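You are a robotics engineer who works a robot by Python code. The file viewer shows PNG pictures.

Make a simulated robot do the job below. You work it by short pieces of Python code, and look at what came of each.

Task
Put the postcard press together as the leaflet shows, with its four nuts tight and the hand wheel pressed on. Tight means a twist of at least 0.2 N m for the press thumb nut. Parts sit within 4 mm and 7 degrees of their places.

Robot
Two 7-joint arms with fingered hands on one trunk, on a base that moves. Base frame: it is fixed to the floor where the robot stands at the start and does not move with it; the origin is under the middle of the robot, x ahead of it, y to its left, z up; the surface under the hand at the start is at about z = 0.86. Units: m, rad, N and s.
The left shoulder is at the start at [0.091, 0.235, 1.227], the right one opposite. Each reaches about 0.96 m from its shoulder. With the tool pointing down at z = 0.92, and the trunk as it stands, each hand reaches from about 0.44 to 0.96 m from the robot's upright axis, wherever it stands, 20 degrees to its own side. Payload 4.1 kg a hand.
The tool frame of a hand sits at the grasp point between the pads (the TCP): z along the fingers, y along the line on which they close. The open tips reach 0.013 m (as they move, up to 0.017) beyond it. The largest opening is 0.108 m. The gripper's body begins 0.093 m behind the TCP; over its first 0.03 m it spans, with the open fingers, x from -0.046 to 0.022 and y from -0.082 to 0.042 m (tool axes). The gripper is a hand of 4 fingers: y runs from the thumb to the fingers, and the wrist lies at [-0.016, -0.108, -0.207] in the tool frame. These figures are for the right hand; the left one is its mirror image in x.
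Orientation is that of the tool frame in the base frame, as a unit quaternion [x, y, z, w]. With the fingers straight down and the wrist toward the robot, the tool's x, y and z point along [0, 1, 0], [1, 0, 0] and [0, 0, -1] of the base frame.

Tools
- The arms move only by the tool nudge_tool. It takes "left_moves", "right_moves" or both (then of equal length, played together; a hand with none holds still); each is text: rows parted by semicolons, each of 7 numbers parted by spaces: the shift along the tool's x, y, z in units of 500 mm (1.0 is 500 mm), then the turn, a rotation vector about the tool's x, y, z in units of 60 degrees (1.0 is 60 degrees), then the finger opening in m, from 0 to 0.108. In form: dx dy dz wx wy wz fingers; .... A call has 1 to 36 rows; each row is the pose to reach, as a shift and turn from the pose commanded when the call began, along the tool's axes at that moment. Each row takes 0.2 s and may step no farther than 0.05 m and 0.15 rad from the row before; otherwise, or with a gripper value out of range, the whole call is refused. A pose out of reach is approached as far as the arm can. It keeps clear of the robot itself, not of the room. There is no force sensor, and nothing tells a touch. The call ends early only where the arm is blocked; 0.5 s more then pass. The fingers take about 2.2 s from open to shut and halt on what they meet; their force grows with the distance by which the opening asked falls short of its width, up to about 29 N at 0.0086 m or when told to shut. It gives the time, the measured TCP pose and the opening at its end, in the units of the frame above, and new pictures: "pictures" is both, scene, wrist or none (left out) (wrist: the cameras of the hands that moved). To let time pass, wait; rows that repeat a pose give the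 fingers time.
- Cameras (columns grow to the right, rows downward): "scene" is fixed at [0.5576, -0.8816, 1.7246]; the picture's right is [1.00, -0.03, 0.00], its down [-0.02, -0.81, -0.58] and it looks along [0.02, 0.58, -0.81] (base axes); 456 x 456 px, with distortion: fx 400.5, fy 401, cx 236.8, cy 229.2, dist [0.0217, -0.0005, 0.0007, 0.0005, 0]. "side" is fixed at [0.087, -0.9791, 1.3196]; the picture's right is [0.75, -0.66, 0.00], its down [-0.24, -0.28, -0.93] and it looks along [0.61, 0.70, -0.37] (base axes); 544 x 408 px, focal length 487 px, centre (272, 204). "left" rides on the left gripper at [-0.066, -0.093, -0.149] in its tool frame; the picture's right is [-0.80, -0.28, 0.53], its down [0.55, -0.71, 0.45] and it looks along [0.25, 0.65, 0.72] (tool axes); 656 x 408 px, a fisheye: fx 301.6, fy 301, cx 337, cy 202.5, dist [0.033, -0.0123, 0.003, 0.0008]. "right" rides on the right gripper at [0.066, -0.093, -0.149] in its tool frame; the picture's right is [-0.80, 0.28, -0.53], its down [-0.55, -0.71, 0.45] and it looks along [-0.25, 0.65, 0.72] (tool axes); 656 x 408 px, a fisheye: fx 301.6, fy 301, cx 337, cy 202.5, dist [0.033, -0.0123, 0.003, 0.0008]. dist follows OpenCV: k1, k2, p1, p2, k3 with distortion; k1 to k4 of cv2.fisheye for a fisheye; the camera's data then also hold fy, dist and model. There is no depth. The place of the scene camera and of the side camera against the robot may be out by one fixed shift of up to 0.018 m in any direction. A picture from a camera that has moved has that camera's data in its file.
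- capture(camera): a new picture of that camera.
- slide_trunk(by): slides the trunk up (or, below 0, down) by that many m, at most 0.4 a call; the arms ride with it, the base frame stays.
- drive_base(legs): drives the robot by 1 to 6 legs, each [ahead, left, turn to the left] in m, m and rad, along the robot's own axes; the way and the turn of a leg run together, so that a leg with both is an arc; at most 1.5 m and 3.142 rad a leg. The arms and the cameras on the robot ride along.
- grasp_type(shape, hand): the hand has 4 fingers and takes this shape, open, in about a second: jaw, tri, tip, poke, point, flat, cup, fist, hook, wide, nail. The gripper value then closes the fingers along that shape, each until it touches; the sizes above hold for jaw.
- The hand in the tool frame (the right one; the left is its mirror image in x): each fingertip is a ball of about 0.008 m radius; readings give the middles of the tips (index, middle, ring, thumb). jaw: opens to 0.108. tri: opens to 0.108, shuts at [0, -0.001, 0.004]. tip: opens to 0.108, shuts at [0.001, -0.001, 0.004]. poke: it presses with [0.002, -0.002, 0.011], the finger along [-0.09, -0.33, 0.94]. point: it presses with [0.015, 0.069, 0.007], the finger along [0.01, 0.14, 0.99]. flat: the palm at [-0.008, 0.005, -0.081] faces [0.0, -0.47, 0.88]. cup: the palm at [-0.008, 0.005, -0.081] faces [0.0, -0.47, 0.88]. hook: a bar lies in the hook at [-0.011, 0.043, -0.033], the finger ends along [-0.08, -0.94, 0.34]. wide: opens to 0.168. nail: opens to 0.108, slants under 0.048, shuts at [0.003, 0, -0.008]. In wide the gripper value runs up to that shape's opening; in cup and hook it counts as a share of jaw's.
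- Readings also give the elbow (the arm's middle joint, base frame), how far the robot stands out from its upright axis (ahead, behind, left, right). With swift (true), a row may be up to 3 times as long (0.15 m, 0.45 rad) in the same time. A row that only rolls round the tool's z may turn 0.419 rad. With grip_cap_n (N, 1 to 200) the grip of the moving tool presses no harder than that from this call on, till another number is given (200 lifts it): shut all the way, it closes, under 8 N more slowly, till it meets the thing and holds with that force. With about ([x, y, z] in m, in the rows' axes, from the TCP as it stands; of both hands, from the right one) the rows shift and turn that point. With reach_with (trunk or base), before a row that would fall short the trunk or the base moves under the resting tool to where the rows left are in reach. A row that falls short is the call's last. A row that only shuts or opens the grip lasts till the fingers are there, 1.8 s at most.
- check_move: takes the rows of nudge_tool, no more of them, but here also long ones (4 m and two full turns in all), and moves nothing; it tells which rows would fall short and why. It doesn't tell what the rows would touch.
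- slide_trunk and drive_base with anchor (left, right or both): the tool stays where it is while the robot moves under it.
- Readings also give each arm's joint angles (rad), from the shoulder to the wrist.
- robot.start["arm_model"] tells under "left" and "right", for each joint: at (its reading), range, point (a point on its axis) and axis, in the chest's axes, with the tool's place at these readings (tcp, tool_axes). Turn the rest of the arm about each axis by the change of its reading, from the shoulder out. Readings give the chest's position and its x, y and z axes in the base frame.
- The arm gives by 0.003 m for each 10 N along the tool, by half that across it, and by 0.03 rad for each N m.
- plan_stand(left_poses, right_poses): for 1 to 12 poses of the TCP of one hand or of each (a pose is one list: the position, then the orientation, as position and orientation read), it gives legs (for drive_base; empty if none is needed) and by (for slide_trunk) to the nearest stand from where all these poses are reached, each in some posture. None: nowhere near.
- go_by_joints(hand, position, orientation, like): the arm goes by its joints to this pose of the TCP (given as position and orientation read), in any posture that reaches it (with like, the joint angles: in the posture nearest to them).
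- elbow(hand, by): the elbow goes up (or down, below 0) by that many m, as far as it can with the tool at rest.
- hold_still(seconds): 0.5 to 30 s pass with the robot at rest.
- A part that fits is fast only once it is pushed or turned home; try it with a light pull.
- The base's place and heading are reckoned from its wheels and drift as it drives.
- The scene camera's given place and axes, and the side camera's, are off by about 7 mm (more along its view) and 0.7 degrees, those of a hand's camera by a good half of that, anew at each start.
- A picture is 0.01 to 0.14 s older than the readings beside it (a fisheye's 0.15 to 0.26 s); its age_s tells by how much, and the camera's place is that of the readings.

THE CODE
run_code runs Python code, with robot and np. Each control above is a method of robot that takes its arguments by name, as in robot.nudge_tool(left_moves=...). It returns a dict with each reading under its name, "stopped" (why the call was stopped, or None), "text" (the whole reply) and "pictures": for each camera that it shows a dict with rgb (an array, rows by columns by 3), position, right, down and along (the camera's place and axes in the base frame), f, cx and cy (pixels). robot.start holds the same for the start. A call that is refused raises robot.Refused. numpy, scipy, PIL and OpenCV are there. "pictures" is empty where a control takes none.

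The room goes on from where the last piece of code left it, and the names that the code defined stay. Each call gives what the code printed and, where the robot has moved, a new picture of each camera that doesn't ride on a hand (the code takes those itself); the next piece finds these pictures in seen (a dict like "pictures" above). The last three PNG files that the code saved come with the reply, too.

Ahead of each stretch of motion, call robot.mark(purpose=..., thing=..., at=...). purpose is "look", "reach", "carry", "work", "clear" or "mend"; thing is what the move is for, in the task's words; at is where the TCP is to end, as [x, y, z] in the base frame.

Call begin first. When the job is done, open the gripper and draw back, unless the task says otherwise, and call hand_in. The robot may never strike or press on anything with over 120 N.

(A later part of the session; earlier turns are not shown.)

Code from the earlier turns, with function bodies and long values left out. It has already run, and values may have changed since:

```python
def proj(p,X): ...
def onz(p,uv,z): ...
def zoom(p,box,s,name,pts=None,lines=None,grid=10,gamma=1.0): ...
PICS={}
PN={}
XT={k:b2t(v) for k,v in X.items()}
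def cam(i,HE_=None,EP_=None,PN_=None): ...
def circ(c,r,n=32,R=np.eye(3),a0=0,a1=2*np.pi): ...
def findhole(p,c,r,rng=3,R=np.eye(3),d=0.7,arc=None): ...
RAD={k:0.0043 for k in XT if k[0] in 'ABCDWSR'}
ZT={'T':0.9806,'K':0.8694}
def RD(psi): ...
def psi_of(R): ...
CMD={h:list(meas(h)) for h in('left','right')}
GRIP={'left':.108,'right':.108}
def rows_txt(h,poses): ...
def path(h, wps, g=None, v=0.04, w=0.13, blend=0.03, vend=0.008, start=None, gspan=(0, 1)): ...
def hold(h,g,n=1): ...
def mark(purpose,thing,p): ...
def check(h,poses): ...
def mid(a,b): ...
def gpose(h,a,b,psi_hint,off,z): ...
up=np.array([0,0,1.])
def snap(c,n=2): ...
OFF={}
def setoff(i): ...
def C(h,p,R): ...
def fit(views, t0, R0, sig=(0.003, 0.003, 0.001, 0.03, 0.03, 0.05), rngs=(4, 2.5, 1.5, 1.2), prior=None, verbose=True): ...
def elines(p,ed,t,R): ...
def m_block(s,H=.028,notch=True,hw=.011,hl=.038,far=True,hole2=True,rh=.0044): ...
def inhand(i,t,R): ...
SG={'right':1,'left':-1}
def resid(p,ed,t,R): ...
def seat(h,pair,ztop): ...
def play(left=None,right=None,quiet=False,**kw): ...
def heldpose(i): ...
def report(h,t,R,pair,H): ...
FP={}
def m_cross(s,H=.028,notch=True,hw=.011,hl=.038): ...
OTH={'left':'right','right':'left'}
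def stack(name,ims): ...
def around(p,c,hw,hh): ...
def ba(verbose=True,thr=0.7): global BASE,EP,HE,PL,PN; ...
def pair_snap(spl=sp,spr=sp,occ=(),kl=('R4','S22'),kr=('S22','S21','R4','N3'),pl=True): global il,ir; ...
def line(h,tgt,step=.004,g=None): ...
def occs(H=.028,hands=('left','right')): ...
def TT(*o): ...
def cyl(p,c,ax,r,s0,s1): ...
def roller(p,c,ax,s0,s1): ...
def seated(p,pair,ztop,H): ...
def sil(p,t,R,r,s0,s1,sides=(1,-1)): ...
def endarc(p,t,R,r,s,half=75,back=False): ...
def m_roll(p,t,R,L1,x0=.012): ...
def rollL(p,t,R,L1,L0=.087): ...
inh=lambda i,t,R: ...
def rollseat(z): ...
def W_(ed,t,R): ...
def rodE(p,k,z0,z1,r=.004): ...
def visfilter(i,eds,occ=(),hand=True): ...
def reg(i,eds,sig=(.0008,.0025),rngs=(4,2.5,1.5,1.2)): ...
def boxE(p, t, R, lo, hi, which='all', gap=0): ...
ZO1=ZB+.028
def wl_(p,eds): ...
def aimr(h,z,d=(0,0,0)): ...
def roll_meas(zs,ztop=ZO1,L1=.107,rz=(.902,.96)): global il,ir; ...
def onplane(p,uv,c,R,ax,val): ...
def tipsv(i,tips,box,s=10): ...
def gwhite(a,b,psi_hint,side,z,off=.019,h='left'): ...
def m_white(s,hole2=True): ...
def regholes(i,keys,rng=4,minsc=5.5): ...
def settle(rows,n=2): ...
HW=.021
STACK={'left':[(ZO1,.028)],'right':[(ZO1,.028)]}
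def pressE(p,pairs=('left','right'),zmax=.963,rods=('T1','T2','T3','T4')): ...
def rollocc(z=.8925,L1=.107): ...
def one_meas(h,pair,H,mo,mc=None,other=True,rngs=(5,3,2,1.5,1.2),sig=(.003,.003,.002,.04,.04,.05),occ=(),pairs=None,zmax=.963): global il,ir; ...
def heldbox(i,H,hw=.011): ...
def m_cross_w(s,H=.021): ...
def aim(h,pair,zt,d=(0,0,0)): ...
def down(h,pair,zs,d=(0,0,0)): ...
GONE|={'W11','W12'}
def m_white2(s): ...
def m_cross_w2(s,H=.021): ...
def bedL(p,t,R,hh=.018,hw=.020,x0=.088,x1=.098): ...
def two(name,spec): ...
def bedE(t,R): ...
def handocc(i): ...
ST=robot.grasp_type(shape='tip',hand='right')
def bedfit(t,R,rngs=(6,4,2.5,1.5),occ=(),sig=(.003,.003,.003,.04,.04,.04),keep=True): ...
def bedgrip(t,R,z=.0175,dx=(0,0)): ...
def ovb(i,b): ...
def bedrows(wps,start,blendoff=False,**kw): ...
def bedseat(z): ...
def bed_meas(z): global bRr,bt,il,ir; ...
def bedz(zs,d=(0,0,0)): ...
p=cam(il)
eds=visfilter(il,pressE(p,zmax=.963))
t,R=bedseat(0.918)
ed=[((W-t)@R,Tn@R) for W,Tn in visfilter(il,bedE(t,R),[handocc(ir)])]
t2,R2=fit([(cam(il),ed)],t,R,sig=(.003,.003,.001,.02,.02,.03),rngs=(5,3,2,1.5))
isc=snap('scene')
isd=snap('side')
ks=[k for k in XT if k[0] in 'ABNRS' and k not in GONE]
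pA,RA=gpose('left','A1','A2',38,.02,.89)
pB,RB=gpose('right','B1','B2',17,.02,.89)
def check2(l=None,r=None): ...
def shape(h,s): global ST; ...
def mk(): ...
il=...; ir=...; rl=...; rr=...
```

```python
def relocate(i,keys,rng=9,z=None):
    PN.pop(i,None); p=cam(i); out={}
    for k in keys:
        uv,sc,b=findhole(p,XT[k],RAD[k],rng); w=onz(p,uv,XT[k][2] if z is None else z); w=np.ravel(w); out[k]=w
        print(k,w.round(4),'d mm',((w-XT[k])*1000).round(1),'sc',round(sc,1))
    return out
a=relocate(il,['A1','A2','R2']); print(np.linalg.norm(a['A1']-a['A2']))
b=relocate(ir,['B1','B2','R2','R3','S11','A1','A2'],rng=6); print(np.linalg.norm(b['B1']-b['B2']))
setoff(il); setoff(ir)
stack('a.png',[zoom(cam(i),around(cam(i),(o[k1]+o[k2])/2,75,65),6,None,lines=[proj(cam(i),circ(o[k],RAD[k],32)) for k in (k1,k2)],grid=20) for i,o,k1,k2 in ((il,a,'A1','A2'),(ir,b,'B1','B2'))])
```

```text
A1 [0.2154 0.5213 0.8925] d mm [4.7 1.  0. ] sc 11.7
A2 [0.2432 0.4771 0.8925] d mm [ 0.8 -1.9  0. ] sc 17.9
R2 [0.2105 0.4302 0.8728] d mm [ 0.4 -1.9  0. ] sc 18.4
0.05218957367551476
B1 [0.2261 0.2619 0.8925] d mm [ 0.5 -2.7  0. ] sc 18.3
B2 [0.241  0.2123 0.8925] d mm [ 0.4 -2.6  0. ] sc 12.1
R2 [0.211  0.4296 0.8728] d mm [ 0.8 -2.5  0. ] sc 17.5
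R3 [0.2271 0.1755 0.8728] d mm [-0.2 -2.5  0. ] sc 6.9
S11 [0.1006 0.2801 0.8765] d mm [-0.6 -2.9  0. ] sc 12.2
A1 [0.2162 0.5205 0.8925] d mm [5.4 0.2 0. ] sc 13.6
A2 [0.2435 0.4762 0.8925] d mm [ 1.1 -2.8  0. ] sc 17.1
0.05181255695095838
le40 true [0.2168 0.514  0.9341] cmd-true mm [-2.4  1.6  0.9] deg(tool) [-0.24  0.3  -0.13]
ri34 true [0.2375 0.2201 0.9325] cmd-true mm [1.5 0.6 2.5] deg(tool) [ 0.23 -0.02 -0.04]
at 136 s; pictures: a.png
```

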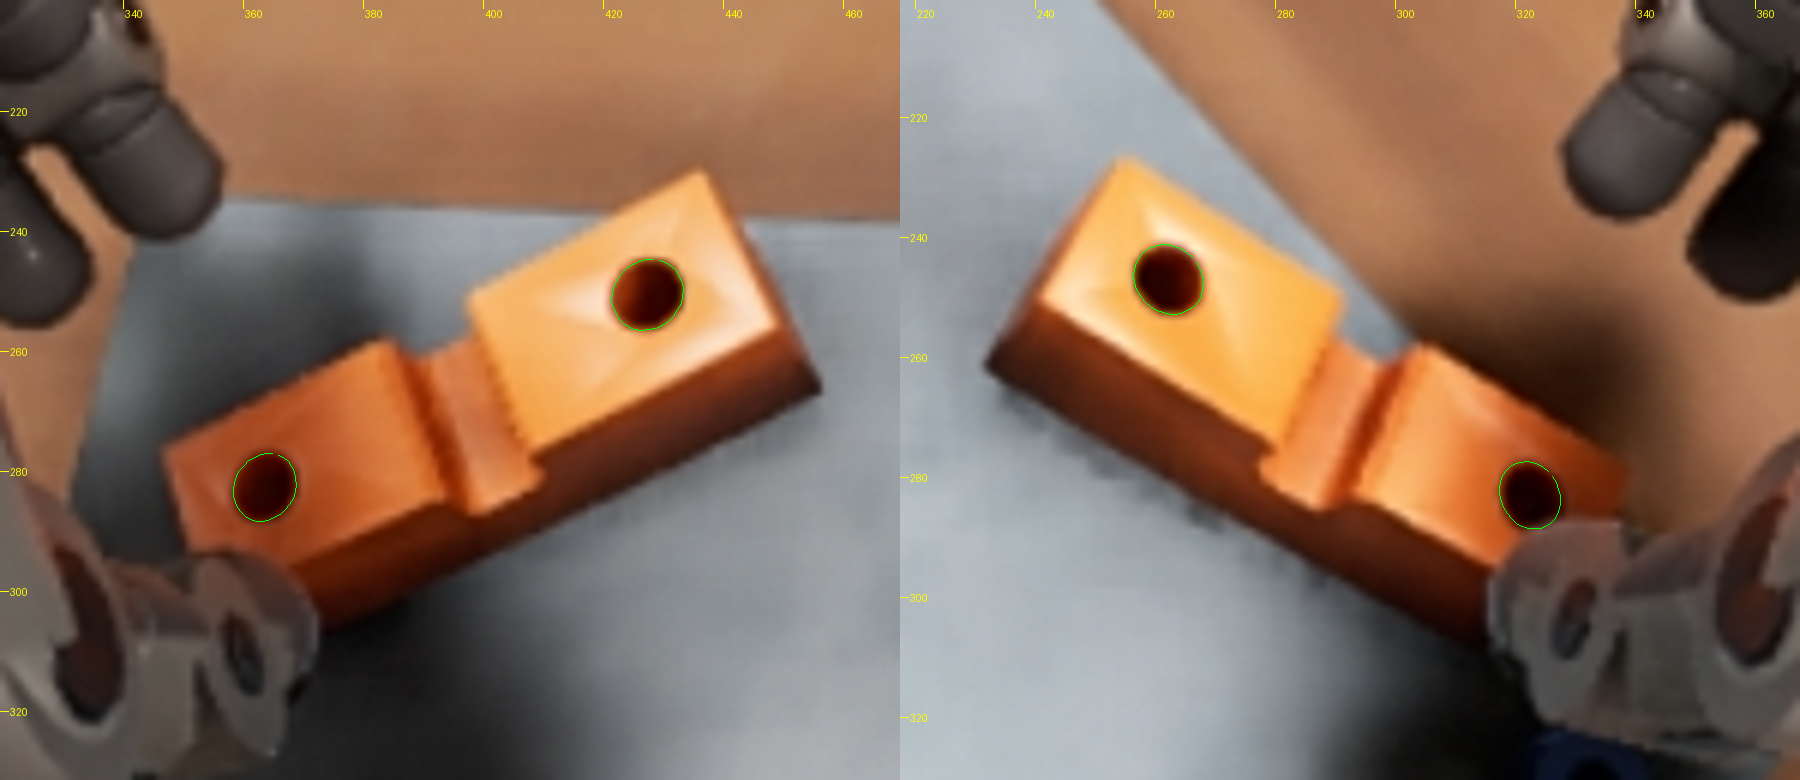

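```python
for k in('A1','A2'): XT[k]=a[k]
for k in('B1','B2'): XT[k]=b[k]
pA,RA=gpose('left','A1','A2',38,.019,.8895); pB,RB=gpose('right','B1','B2',17,.019,.8895)
rows={}
for h,(p,R) in (('left',(pA,RA)),('right',(pB,RB))):
    cp,cR=C(h,p,R); r=path(h,[(cp+up*.025,cR),(cp,cR)],v=.02,blend=.01); rows[h]=r
n=max(len(r) for r in rows.values())
mark('reach','orange blocks',pA)
for h in rows:
    rows[h]=settle(rows[h],n-len(rows[h])+1); p,R,g=rows[h][-1]; rows[h]+=[(p,R,0.0)]*3
play(left=rows['left'],right=rows['right'],grip_cap_n=15)
il=snap('left'); ir=snap('right')
ims=[]
for h,i,(k1,k2) in (('left',il,('A2','A1')),('right',ir,('B1','B2'))):
    x=XT[k1]-XT[k2]; x/=np.linalg.norm(x); R=np.array([x,np.cross(up,x),up]).T; t=mid(k1,k2)
    ed=m_block(SG[h]); t,R=fit([(cam(i),ed)],t,R,sig=(.003,.003,.001,.03,.03,.05),rngs=(5,3,2,1.5)); inhand(i,t,R); setoff(i)
    ims.append(zoom(cam(i),around(cam(i),t,90,75),5,None,lines=elines(cam(i),ed,t,R),grid=20))
stack('a.png',ims); GONE|={'A1','A2','B1','B2'}
```

```text
left p [0.216  0.516  0.8899] psi 32.0 zax [ 0.0004  0.0063 -1.    ] err mm [-0.8 -0.9 -0.5] deg [-0.02  0.02 -0.29] w 0.0165 q [ 1.26  0.84 -1.79  1.46  0.74 -1.01  1.92] stop None
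right p [0.2407 0.2196 0.8899] psi 16.9 zax [-0.0075 -0.0049 -1.    ] err mm [ 0.2  0.1 -2.1] deg [-0.19  0.21  0.2 ] w 0.018 q [ 1.23  0.38 -1.52  1.14  0.79 -0.78  1.08] stop None
fit t [0.2282 0.4989 0.8922] d mm [-1.1 -0.3 -0.3] rot deg [ 0.87 -0.28  1.18] med 0.1 n 147 sd [0.16 0.16 0.34 0.42 0.35 0.32]
in tool [-18.3   0.8  -2.3] rot [0.56 0.42 1.39]
le41 true [0.2179 0.514  0.89  ] cmd-true mm [-1.1  2.8  0.4] deg(tool) [-0.1   0.13 -0.33]
fit t [0.2331 0.2373 0.8921] d mm [-0.5  0.2 -0.4] rot deg [-0.3  -0.46  0.4 ] med 0.1 n 146 sd [0.22 0.07 0.35 0.46 0.24 0.31]
in tool [19.3  0.7 -2.7] rot [-0.74  0.44  0.23]
ri35 true [0.238  0.2186 0.8894] cmd-true mm [2.5 0.9 2.6] deg(tool) [-0.16 -0.03  0.13]
at 139 s; pictures: scene, side, a.png
```

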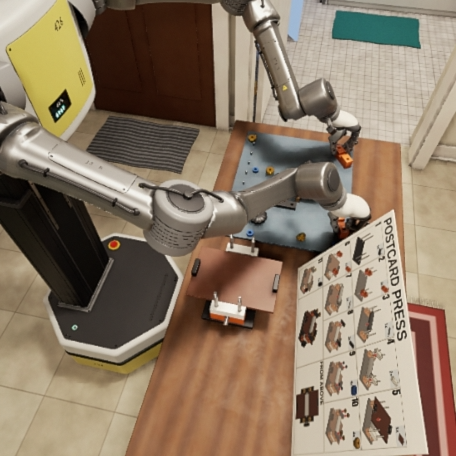

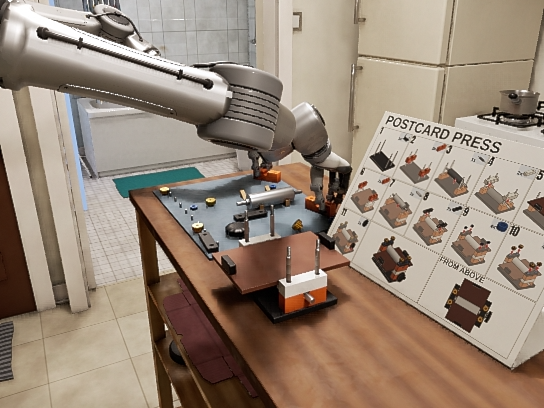

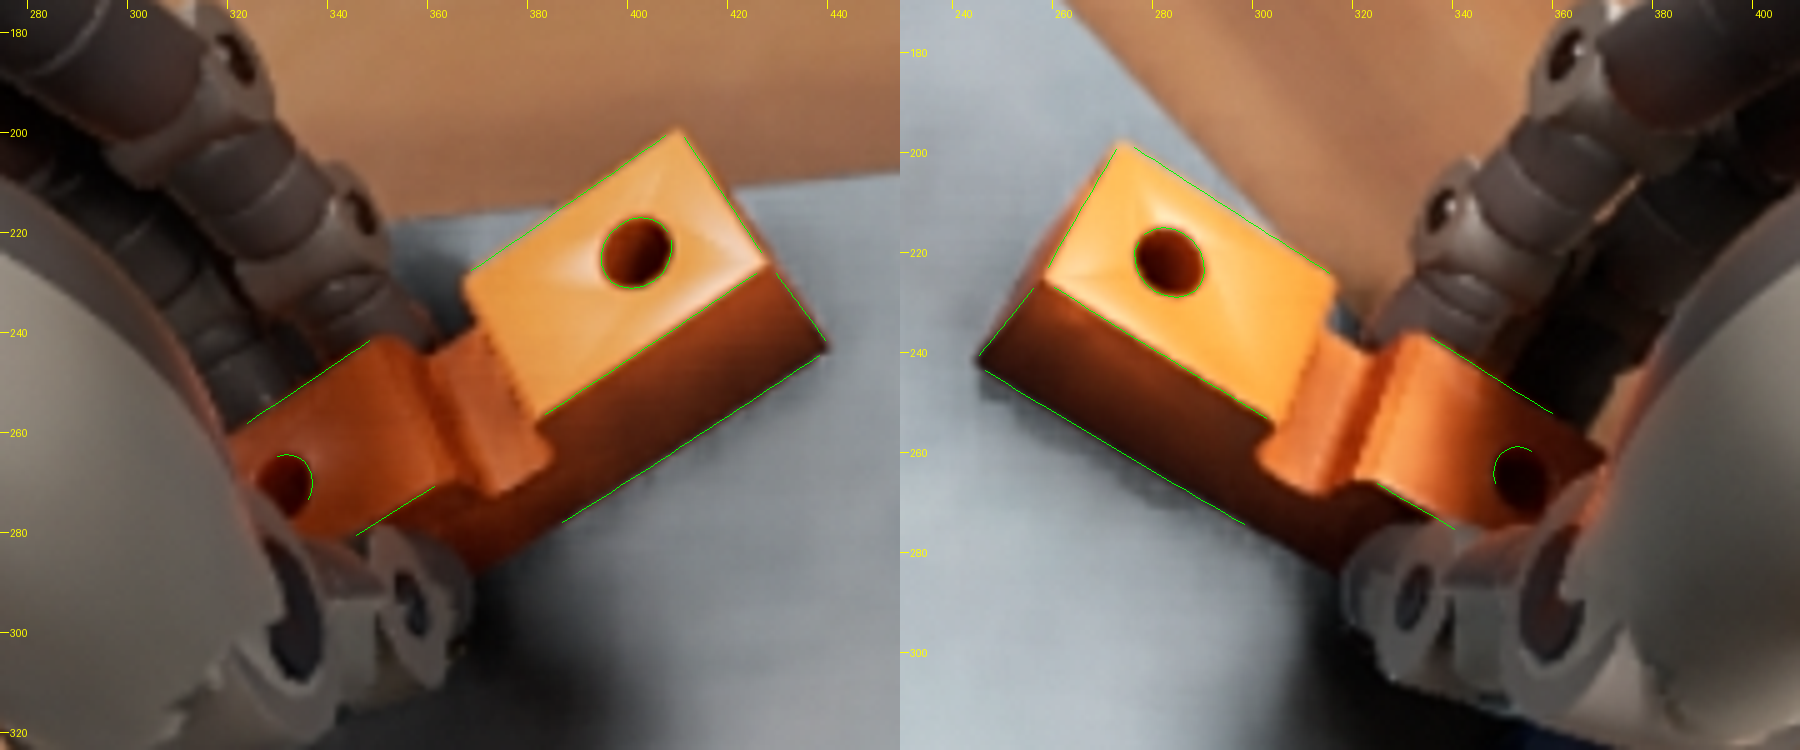

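```python
OFF['left']=(np.array([.0023,.0005,0.0003]),np.eye(3)); OFF['right']=(np.array([.0012,.002,.0008]),np.eye(3))
ZH=ZT['T']+.028+.007
pl,Rl=aim('left','left',ZH); pr,Rr=aim('right','right',ZH)
cl_,cr_=CMD['left'],CMD['right']
rl=path('left',[(cl_[0]+up*.07,None),(np.array([.13,.32,1.025]),RD(-25)),(pl+[0.005,.03,.014],Rl),(pl,Rl)],v=.042,blend=.025)
rr=path('right',[(cr_[0]+up*.07,None),(np.array([.15,.14,1.03]),RD(35)),(pr+[0.01,.02,.018],Rr),(pr,Rr)],v=.036,blend=.025)
n=max(len(rl),len(rr))+2; rl=settle(rl,n-len(rl)); rr=settle(rr,n-len(rr))
for i in range(0,n,2): print(i,rl[i][0].round(3),round(psi_of(rl[i][1])),rr[i][0].round(3),round(psi_of(rr[i][1])))
if check2(rl,rr):
    mark('carry','orange blocks',pl); play(left=rl,right=rr)
    il=snap('left'); ir=snap('right')
    stack('b.png',[zoom(cam(i),(0,0,656,408),1.4,None,grid=50) for i in (il,ir)])
```

```text
0 [0.217 0.517 0.908] 32 [0.241 0.219 0.91 ] 17
2 [0.212 0.506 0.963] 29 [0.231 0.211 0.967] 19
4 [0.19  0.456 0.98 ] 15 [0.186 0.171 1.003] 28
6 [0.168 0.406 0.997] 0 [0.142 0.127 1.03 ] 39
8 [0.145 0.355 1.014] -15 [0.108 0.074 1.031] 53
10 [0.123 0.306 1.025] -30 [0.074 0.02  1.031] 68
12 [0.099 0.26  1.026] -44 [ 0.041 -0.032  1.031] 83
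14 [0.075 0.213 1.026] -59 [ 0.02  -0.067  1.021] 89
16 [0.052 0.167 1.027] -74 [ 0.016 -0.075  1.014] 89
18 [0.03  0.125 1.027] -88 [ 0.016 -0.075  1.014] 89
20 [0.019 0.091 1.018] -92 [ 0.016 -0.075  1.014] 89
22 [0.018 0.081 1.014] -92 [ 0.016 -0.075  1.014] 89
every row is in reach
left p [0.0182 0.0807 1.0151] psi -92.3 zax [-0.0113  0.013  -0.9999] err mm [ 0.5 -0.1  1.5] deg [ 0.17  0.24 -0.34] w 0.0164 q [ 1.72  0.48 -1.78  1.71  1.87 -0.44 -0.22] stop None
right p [ 0.0154 -0.0745  1.014 ] psi 89.2 zax [-0.0053 -0.0066 -1.    ] err mm [-0.6  0.6  0.4] deg [ 0.35 -0.14 -0.01] w 0.0177 q [ 1.22  1.33 -1.36  1.88  2.13 -0.9  -1.02] stop None
at 145 s; pictures: scene, side, b.png
```

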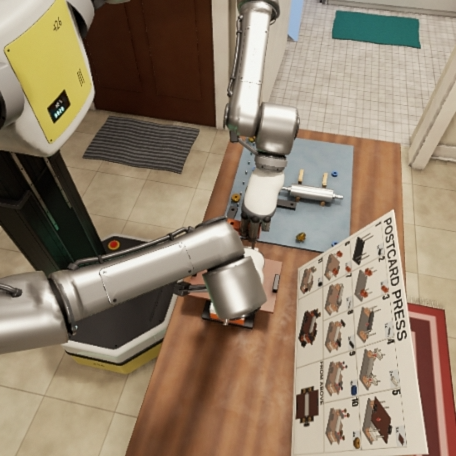

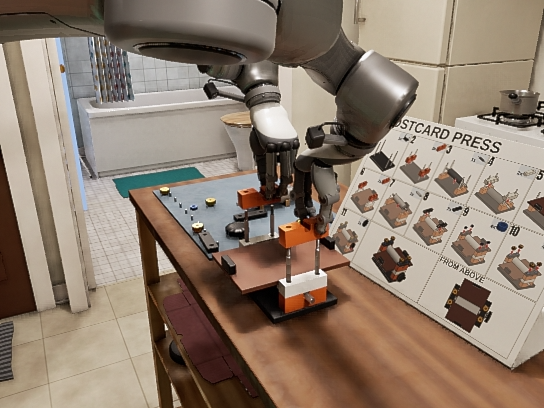

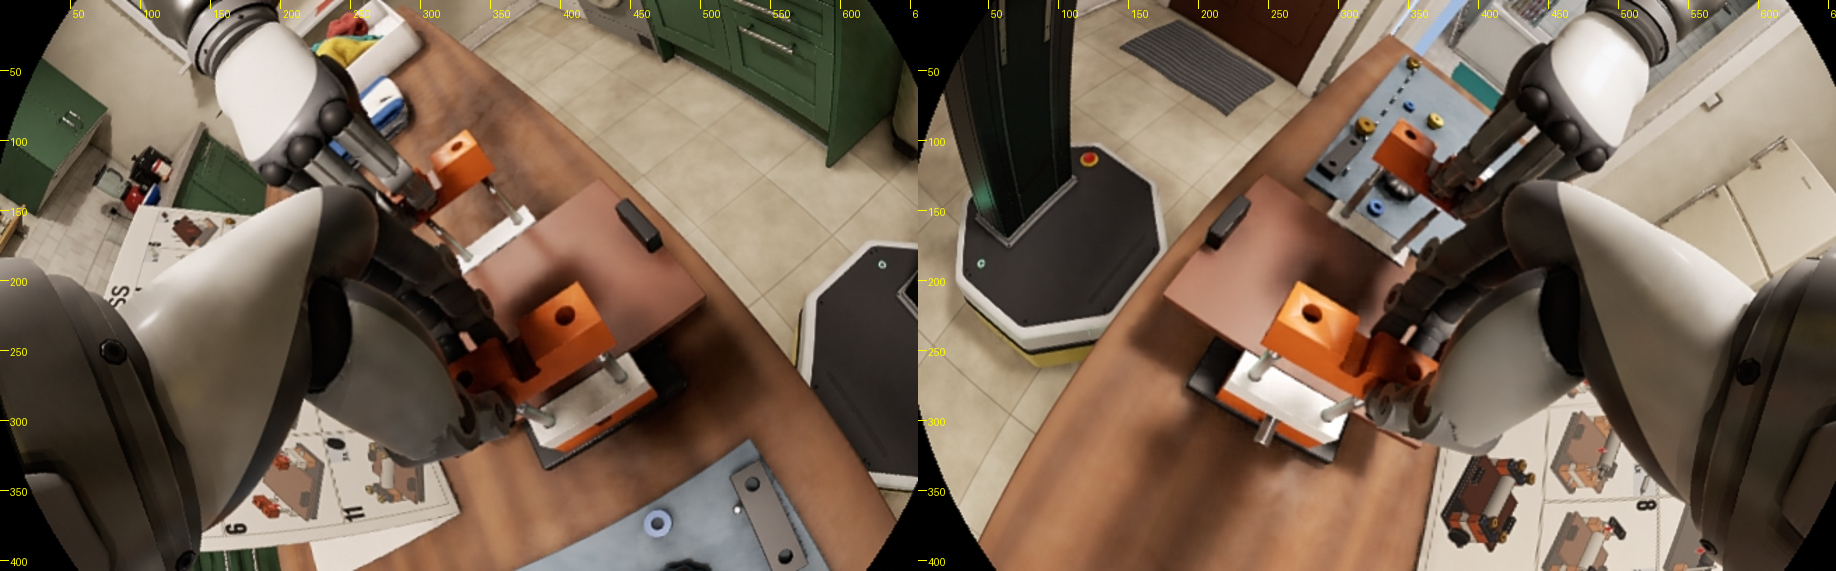

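```python
BEDP=bedseat(0.918)
def both_meas(H,mo,mc,zmax=.963,rngs=(5,3,2,1.5,1.2),sig=(.003,.003,.002,.04,.04,.05),new=True,extra=None):
    global il,ir
    if new: il=snap('left'); ir=snap('right')
    ids={'left':il,'right':ir}; Ls={}
    for h,i in ids.items():
        j=ids[OTH[h]]; PN.pop(i,None); PN.pop(j,None) if h=='left' else None
        oc=[heldbox(i,H),heldbox(j,H),handocc(j)]
        eds=pressE(cam(i),zmax=zmax)+(extra(i) if extra else [])
        eds=visfilter(i,eds,oc); reg(i,eds); setoff(i); Ls[h]=wl_(cam(i),eds)
    for h,i in ids.items():
        j=ids[OTH[h]]; t,R=heldpose(i); V=[(cam(i),mo(SG[h])),(cam(j),mc(SG[h]))]
        t,R=fit(V,t,R,sig=sig,rngs=rngs); inhand(i,t,R); FP[h]=(t,R); report(h,t,R,h,H); print([resid(p,ed,t,R) for p,ed in V])
        Ls[h]+=elines(cam(i),V[0][1],t,R); Ls[OTH[h]]+=elines(cam(j),V[1][1],t,R)
    stack('a.png',[zoom(cam(il),(290,75,500,345),4.2,None,lines=Ls['left'],gamma=.8,grid=20),zoom(cam(ir),(180,75,390,345),4.2,None,lines=Ls['right'],gamma=.8,grid=20)])
both_meas(.028,m_block,m_cross,new=False)
```

```text
reg le42 [ 0.5  -0.29  1.42  0.5   1.75 -0.27] [-0.1, 0.3, 0.2, -0.1, 0.4, -0.3, -0.4, 0.1, -0.7, 0.1, 0.0, -0.3, 0.2, 0.4, 0.0, 0.3, 0.3]
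le42 true [0.0164 0.0787 1.0135] cmd-true mm [1.3 2.2 0. ] deg(tool) [-0.14  0.46 -0.49]
reg ri36 [-0.19  0.27  0.35 -0.73 -0.59 -0.42] [-1.4, 0.1, -0.2, 0.1, -0.2, -0.3, 0.3, -0.45, 0.0, -0.1, 0.1, 0.05, 1.4, -0.2, -0.2, 0.4, -0.3, 0.5]
ri36 true [ 0.0152 -0.0762  1.0124] cmd-true mm [0.8 1.  1.2] deg(tool) [ 0.26 -0.09 -0.08]
fit t [-0.0023  0.0797  1.0169] d mm [-0.5  1.   0.9] rot deg [ 0.53 -1.89 -0.29] med 0.21 n 259 sd [0.06 0.09 0.13 0.23 0.29 0.2 ]
in tool [-18.8  -0.2  -3.1] rot [-0.03  2.3   1.12]
left hole bottoms - tips mm [array([1.3, 0.2, 7.6]), array([ 1.2, -0.5,  8.9])] tilt deg [-1.44 -0.68]
[[0.1, -0.1, 0.15, 0.2, 0.1, -0.3, 0.75, -0.2, -0.2], [-0.3, 0.2, 0.1, 0.25, -1.0, -0.15]]
fit t [-0.0046 -0.0751  1.0139] d mm [-0.5 -0.  -1.3] rot deg [-1.03 -3.12 -0.34] med 0.3 n 267 sd [0.08 0.1  0.13 0.25 0.28 0.22]
in tool [19.8  0.7 -1.4] rot [ 0.25  3.57 -0.12]
right hole bottoms - tips mm [array([1.4, 0.8, 3.9]), array([1.3, 0.4, 6.7])] tilt deg [-3.03  0.78]
[[0.4, 0.15, 0.0, 0.3, -0.1, -0.4, -0.4, 0.1, 0.85], [-0.1, -0.3, -0.7, 0.35, 0.4, 0.15]]
at 145 s; pictures: a.png
```

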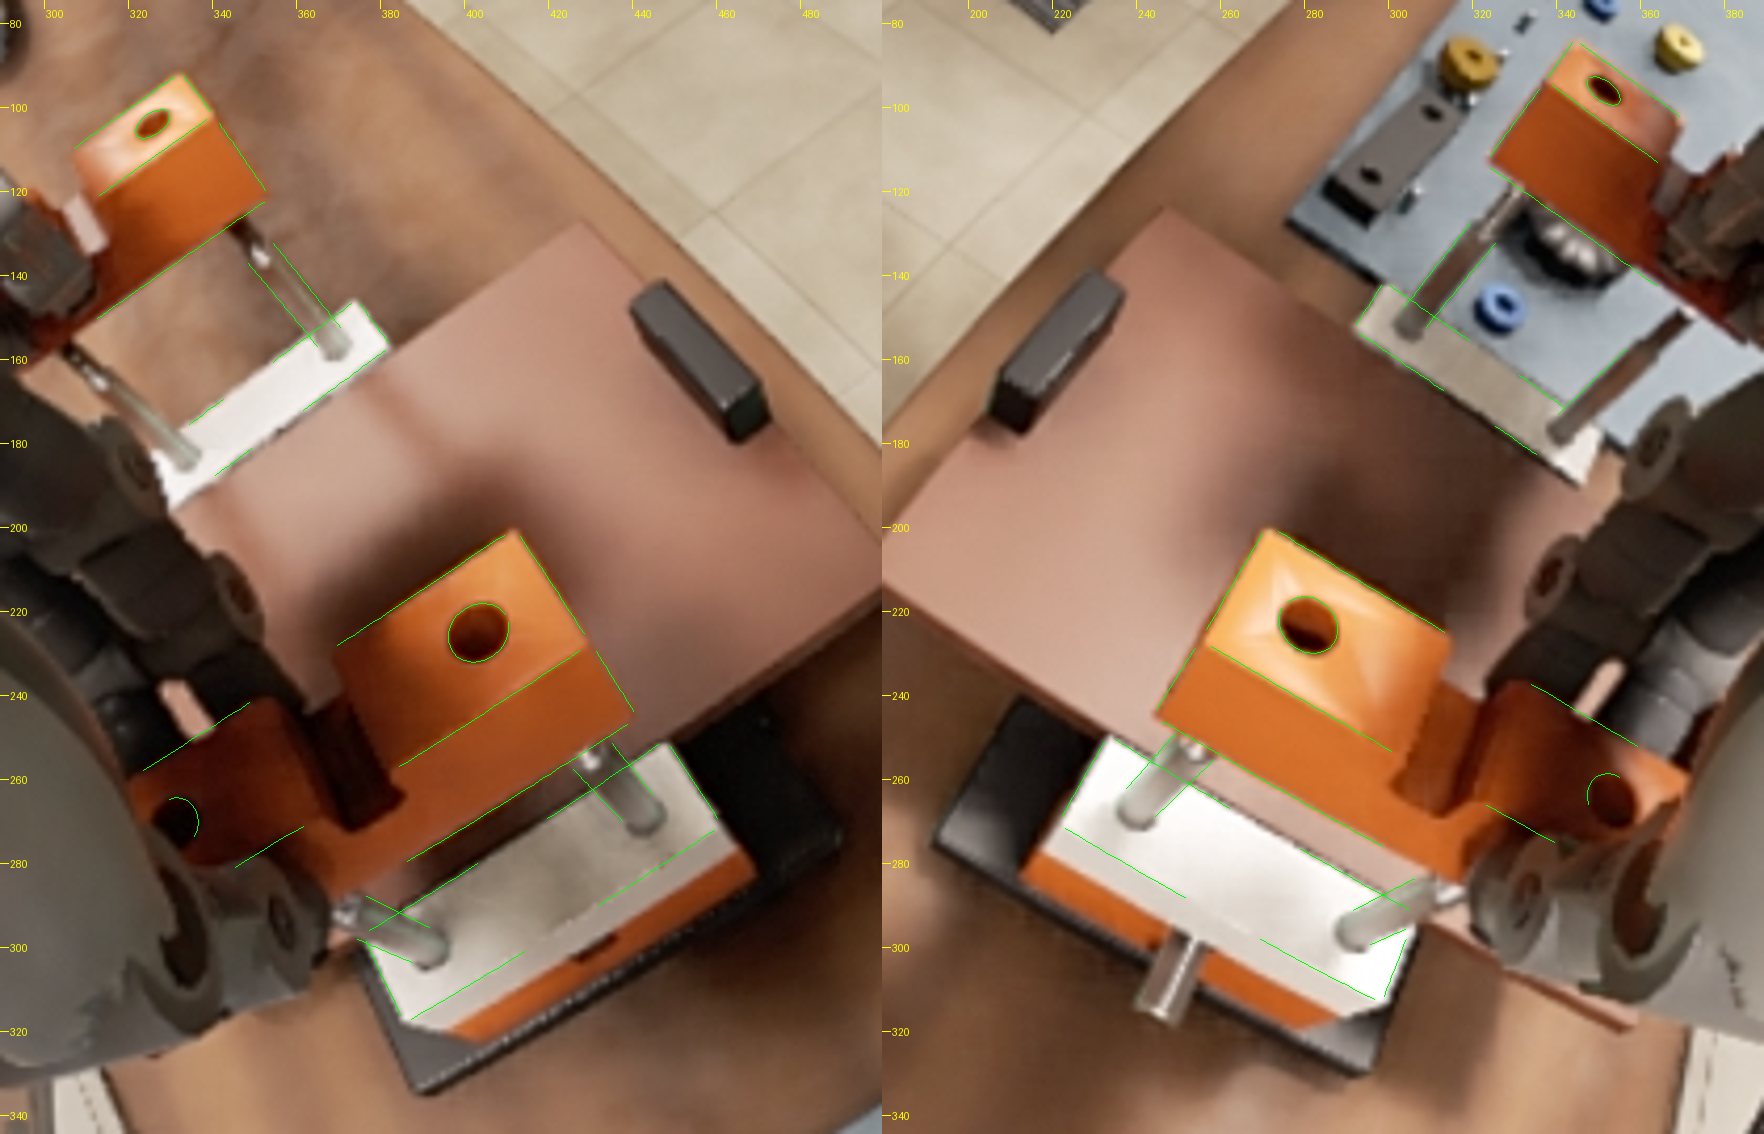

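```python
z0=ZT['T']+.028
mark('carry','orange blocks',aim('left','left',ZO1+HW+.028)[0])
play(left=settle(down('left','left',[z0+.005,z0+.003,z0,z0-.0035,z0-.007]),1),right=settle(down('right','right',[z0+.005,z0+.003,z0,z0-.0035,z0-.007]),1))
both_meas(.028,m_block,m_cross,zmax=.958)
```

```text
left p [0.0166 0.0806 0.9981] psi -91.4 zax [-0.034  -0.0015 -0.9994] err mm [-0.5 -0.9  0.2] deg [ 0.04  0.11 -0.18] w 0.0164 q [ 1.69  0.47 -1.78  1.7   1.87 -0.43 -0.22] stop None
right p [ 0.0164 -0.0758  1.0013] psi 89.7 zax [-0.0589  0.0053 -0.9982] err mm [0.4 0.1 1. ] deg [ 0.29 -0.1   0.13] w 0.0178 q [ 1.19  1.3  -1.35  1.81  2.17 -0.95 -1.06] stop None
reg le43 [ 0.5   0.21 -0.27  0.69  1.53  0.26] [0.2, 0.1, 0.5, -0.1, -0.2, 0.2, -0.05, 0.0, -0.3, -0.4, 0.2, 0.25, -0.1, 0.3, 0.0]
le43 true [0.015  0.0812 0.9974] cmd-true mm [2.  0.3 0.5] deg(tool) [-0.16  0.41 -0.26]
reg ri37 [-0.6  -0.11  1.35 -0.61 -3.16 -1.96] [0.1, -0.2, 0.05, 0.2, 0.1, -0.3, 0.4, 0.0, 0.0, 0.35, 0.0, 1.4, -0.1, -0.85, 0.3, -0.3]
ri37 true [ 0.0157 -0.0773  0.9989] cmd-true mm [0.3 1.3 1.3] deg(tool) [ 0.28 -0.06  0.07]
fit t [-0.0035  0.0816  1.0004] d mm [ 0.1 -0.4 -0.8] rot deg [ 1.44 -0.13 -0.15] med 0.21 n 269 sd [0.06 0.08 0.11 0.24 0.26 0.19]
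in tool [-18.7   0.1  -2.3] rot [-1.47  2.41  1.  ]
left hole bottoms - tips mm [array([-0.6,  2.1, -8.3]), array([-0.6,  2.1, -8.2])] tilt deg [-0.18 -1.46]
[[0.3, 0.3, -0.2, 0.1, -0.1, 0.05, 0.4, 0.1, -0.25], [-0.3, -0.1, 0.4, 0.5, -0.2, 0.2]]
fit t [-0.0044 -0.0769  1.0023] d mm [-0.4 -0.4  0.7] rot deg [ 0.19 -0.8  -0.35] med 0.27 n 266 sd [0.07 0.09 0.11 0.25 0.27 0.2 ]
in tool [20.2  0.3 -2.1] rot [ 0.04  4.37 -0.46]
right hole bottoms - tips mm [array([ 0.5, -0.6, -6.8]), array([ 0.5, -0.8, -6. ])] tilt deg [-0.83 -0.22]
[[0.7, -0.05, 0.1, 0.3, -0.2, 0.0, -0.2, 0.15, 0.75], [0.0, -0.05, -0.7, 0.4, 0.3, 0.4]]
at 147 s; pictures: scene, side, a.png
```

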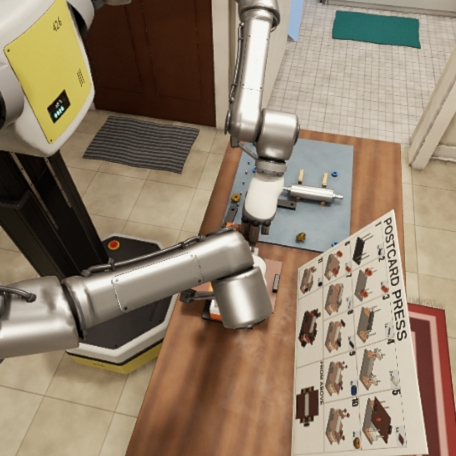

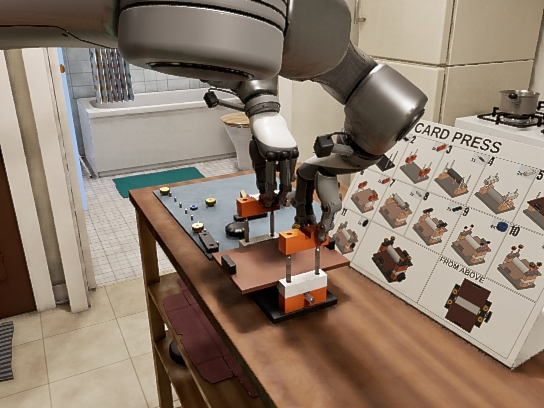

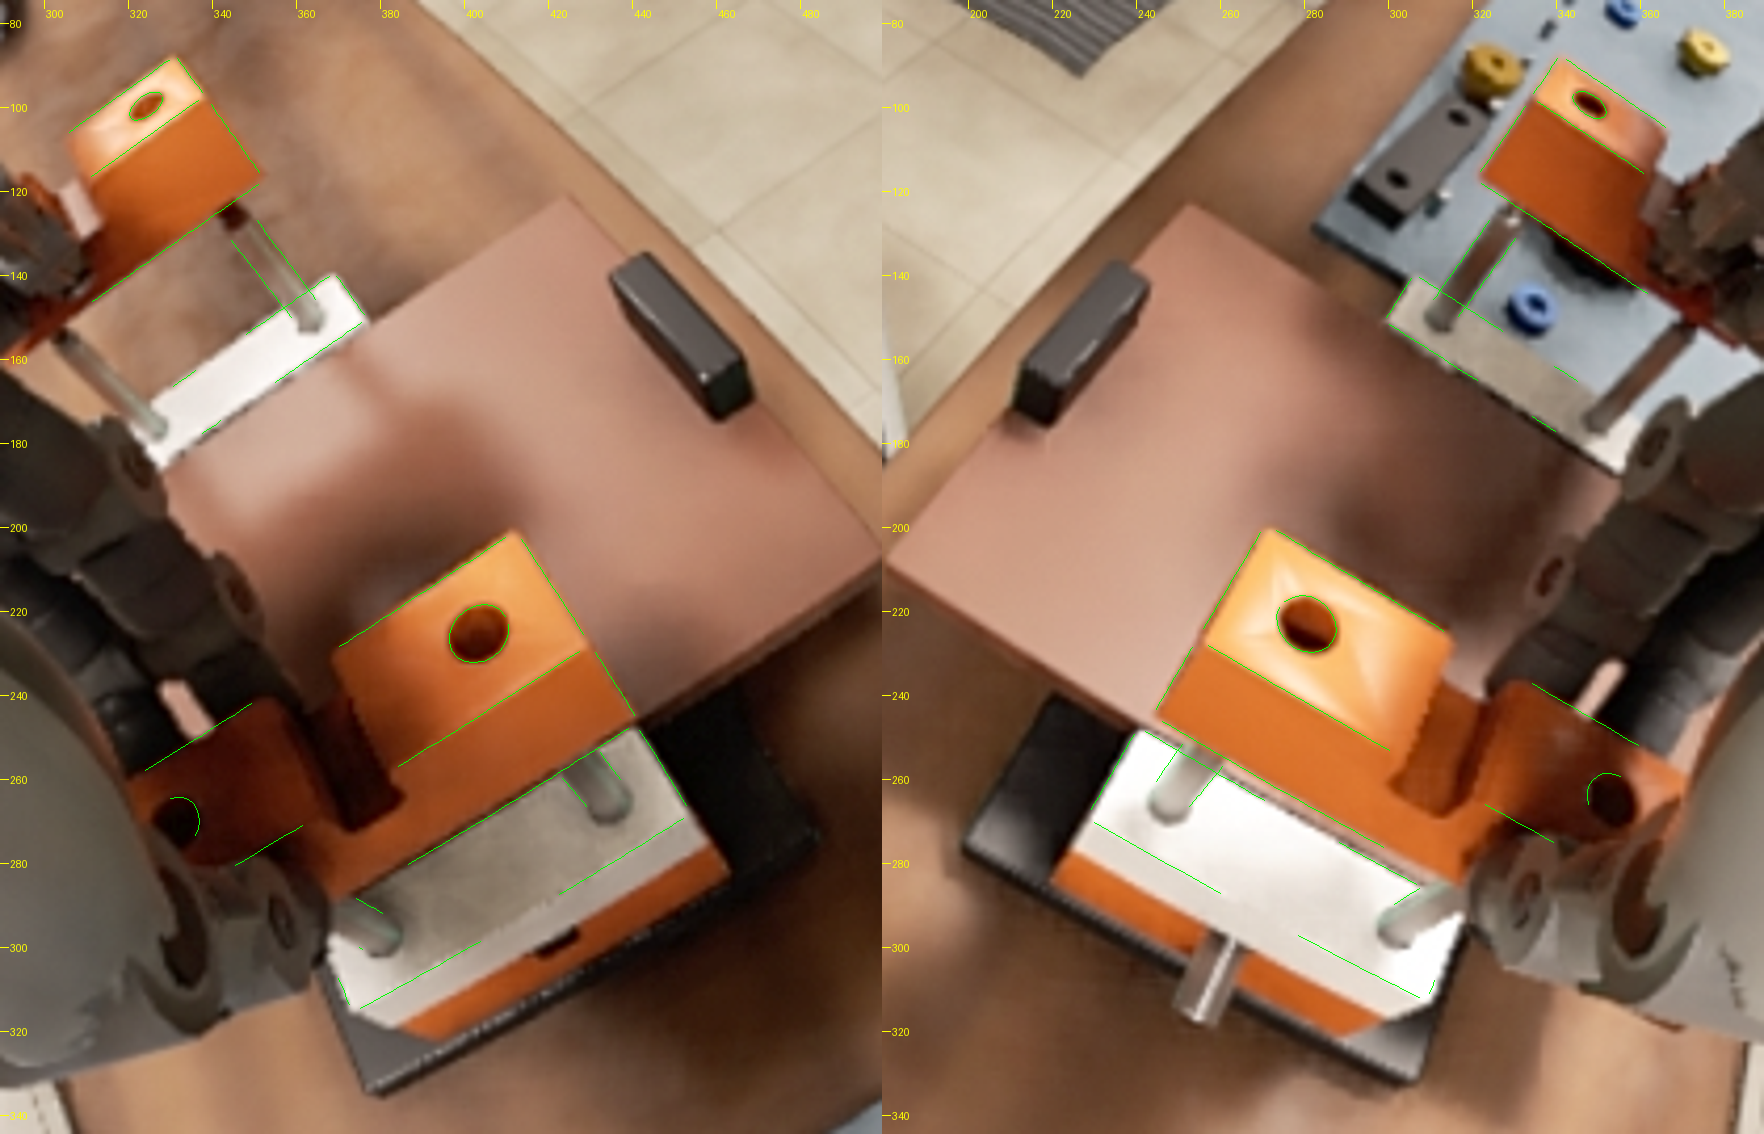

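```python
ZO2=ZO1+HW+.028
zz=[1.0005,.997,.9935,.990,.985,.977,.967,.958,.951,ZO2+.0006]
play(left=settle(down('left','left',zz,(0,.0005,0)),1),right=settle(down('right','right',zz),1))
STACK['left'].append((ZO2,.028)); STACK['right'].append((ZO2,.028))
il=snap('left'); ir=snap('right'); ims=[]
for h,i in (('left',il),('right',ir)):
    j=ir if h=='left' else il
    eds=bedE(*BEDP); 
    for pr_ in('left','right'): eds+=boxE(cam(i),*seat('x',pr_,ZO1+HW),[-.038,-.011,-HW],[.038,.011,0],'top',.008)
    t,R=heldpose(i); t,R=fit([(cam(i),m_block(SG[h])[:6])],t,R,sig=(.002,.002,.003,.03,.03,.03),rngs=(5,3,2,1.5)); print(h,'vs seat mm',((t-seat(h,h,ZO2)[0])*1000).round(1)); 
    ims.append(zoom(cam(i),(290,75,500,345) if h=='left' else (180,75,390,345),4.2,None,lines=elines(cam(i),m_block(SG[h]),t,R),gamma=.8,grid=20))
stack('a.png',ims)
```

```text
left p [0.0165 0.0804 0.9463] psi -91.3 zax [-0.0414 -0.0265 -0.9988] err mm [-1.2 -0.1  1.4] deg [0.08 0.35 0.03] w 0.0166 q [ 1.6   0.42 -1.82  1.64  1.84 -0.36 -0.26] stop None
right p [ 0.0156 -0.0758  0.9457] psi 89.6 zax [-0.072  -0.0041 -0.9974] err mm [-0.2 -0.7  0.5] deg [-0.04 -0.18 -0.18] w 0.0174 q [ 1.12  1.23 -1.38  1.75  2.13 -0.91 -1.1 ] stop None
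fit t [-0.0031  0.0801  0.9468] d mm [-0.3 -0.7 -1.5] rot deg [-0.85  0.49 -0.18] med 0.11 n 110 sd [0.08 0.47 0.75 0.31 0.52 0.44]
left vs seat mm [-0.2 -0.  -0.1]
fit t [-0.0036 -0.0758  0.9453] d mm [ 0.3  1.6 -2.7] rot deg [1.15 0.2  0.12] med 0.18 n 109 sd [0.09 0.46 0.78 0.3  0.55 0.45]
right vs seat mm [ 1.   0.2 -1.6]
at 150 s; pictures: scene, side, a.png
```

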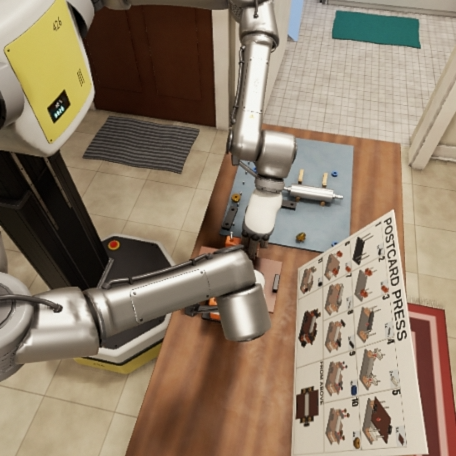

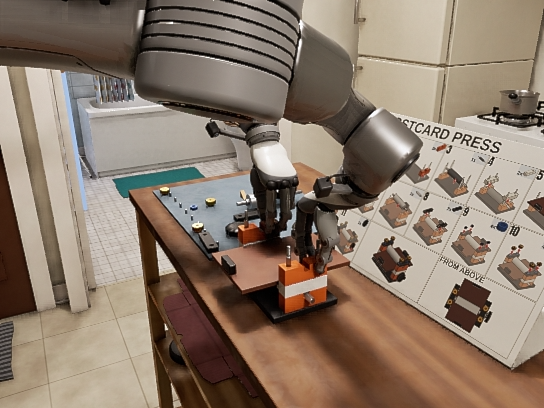

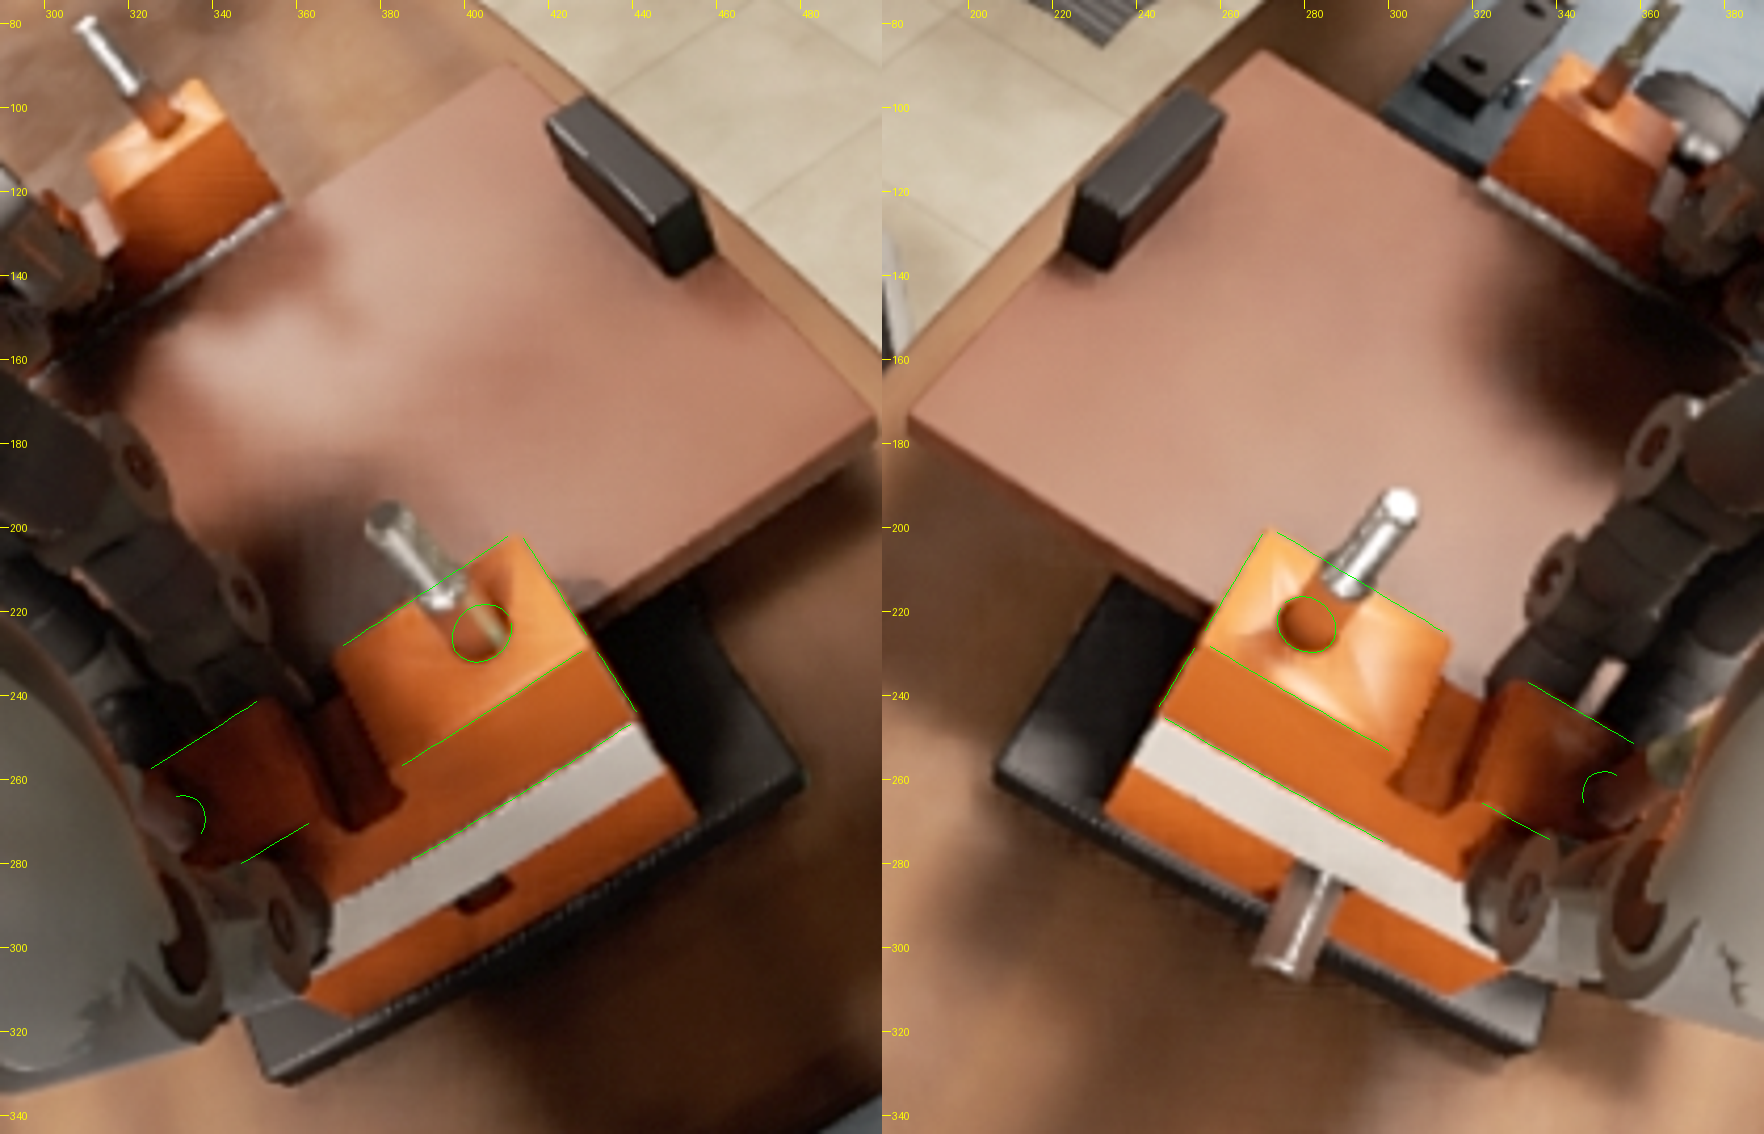

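```python
print(list(PICS.keys()))
stack('a.png',[zoom(cam('le42'),(440,300,620,408),6,None,grid=20,gamma=.8),zoom(cam('ri36'),(290,30,400,160),6,None,grid=20,gamma=.8)])
```

```text
['le0', 'ri0', 'sc0', 'si0', 'le1', 'ri1', 'le2', 'ri2', 'le3', 'ri3', 'le4', 'ri4', 'le5', 'ri5', 'si1', 'le6', 'ri6', 'le7', 'ri7', 'le8', 'ri8', 'le9', 'ri9', 'le10', 'ri10', 'si2', 'le11', 'ri11', 'le12', 'le13', 'ri12', 'le14', 'ri13', 'le15', 'ri14', 'le16', 'ri15', 'sc1', 'si3', 'le17', 'le18', 'le19', 'le20', 'ri16', 'le21', 'ri17', 'le22', 'ri18', 'le23', 'le24', 'ri19', 'le25', 'le26', 'ri20', 'le27', 'ri21', 'le28', 'ri22', 'le29', 'ri23', 'le30', 'ri24', 'le31', 'ri25', 'le32', 'ri26', 'le33', 'ri27', 'sc2', 'le34', 'ri28', 'le35', 'ri29', 'le36', 'ri30', 'le37', 'ri31', 'le38', 'ri32', 'si4', 'le39', 'ri33', 'sc3', 'si5', 'le40', 'ri34', 'le41', 'ri35', 'le42', 'ri36', 'le43', 'ri37', 'le44', 'ri38']
at 150 s; pictures: a.png
```

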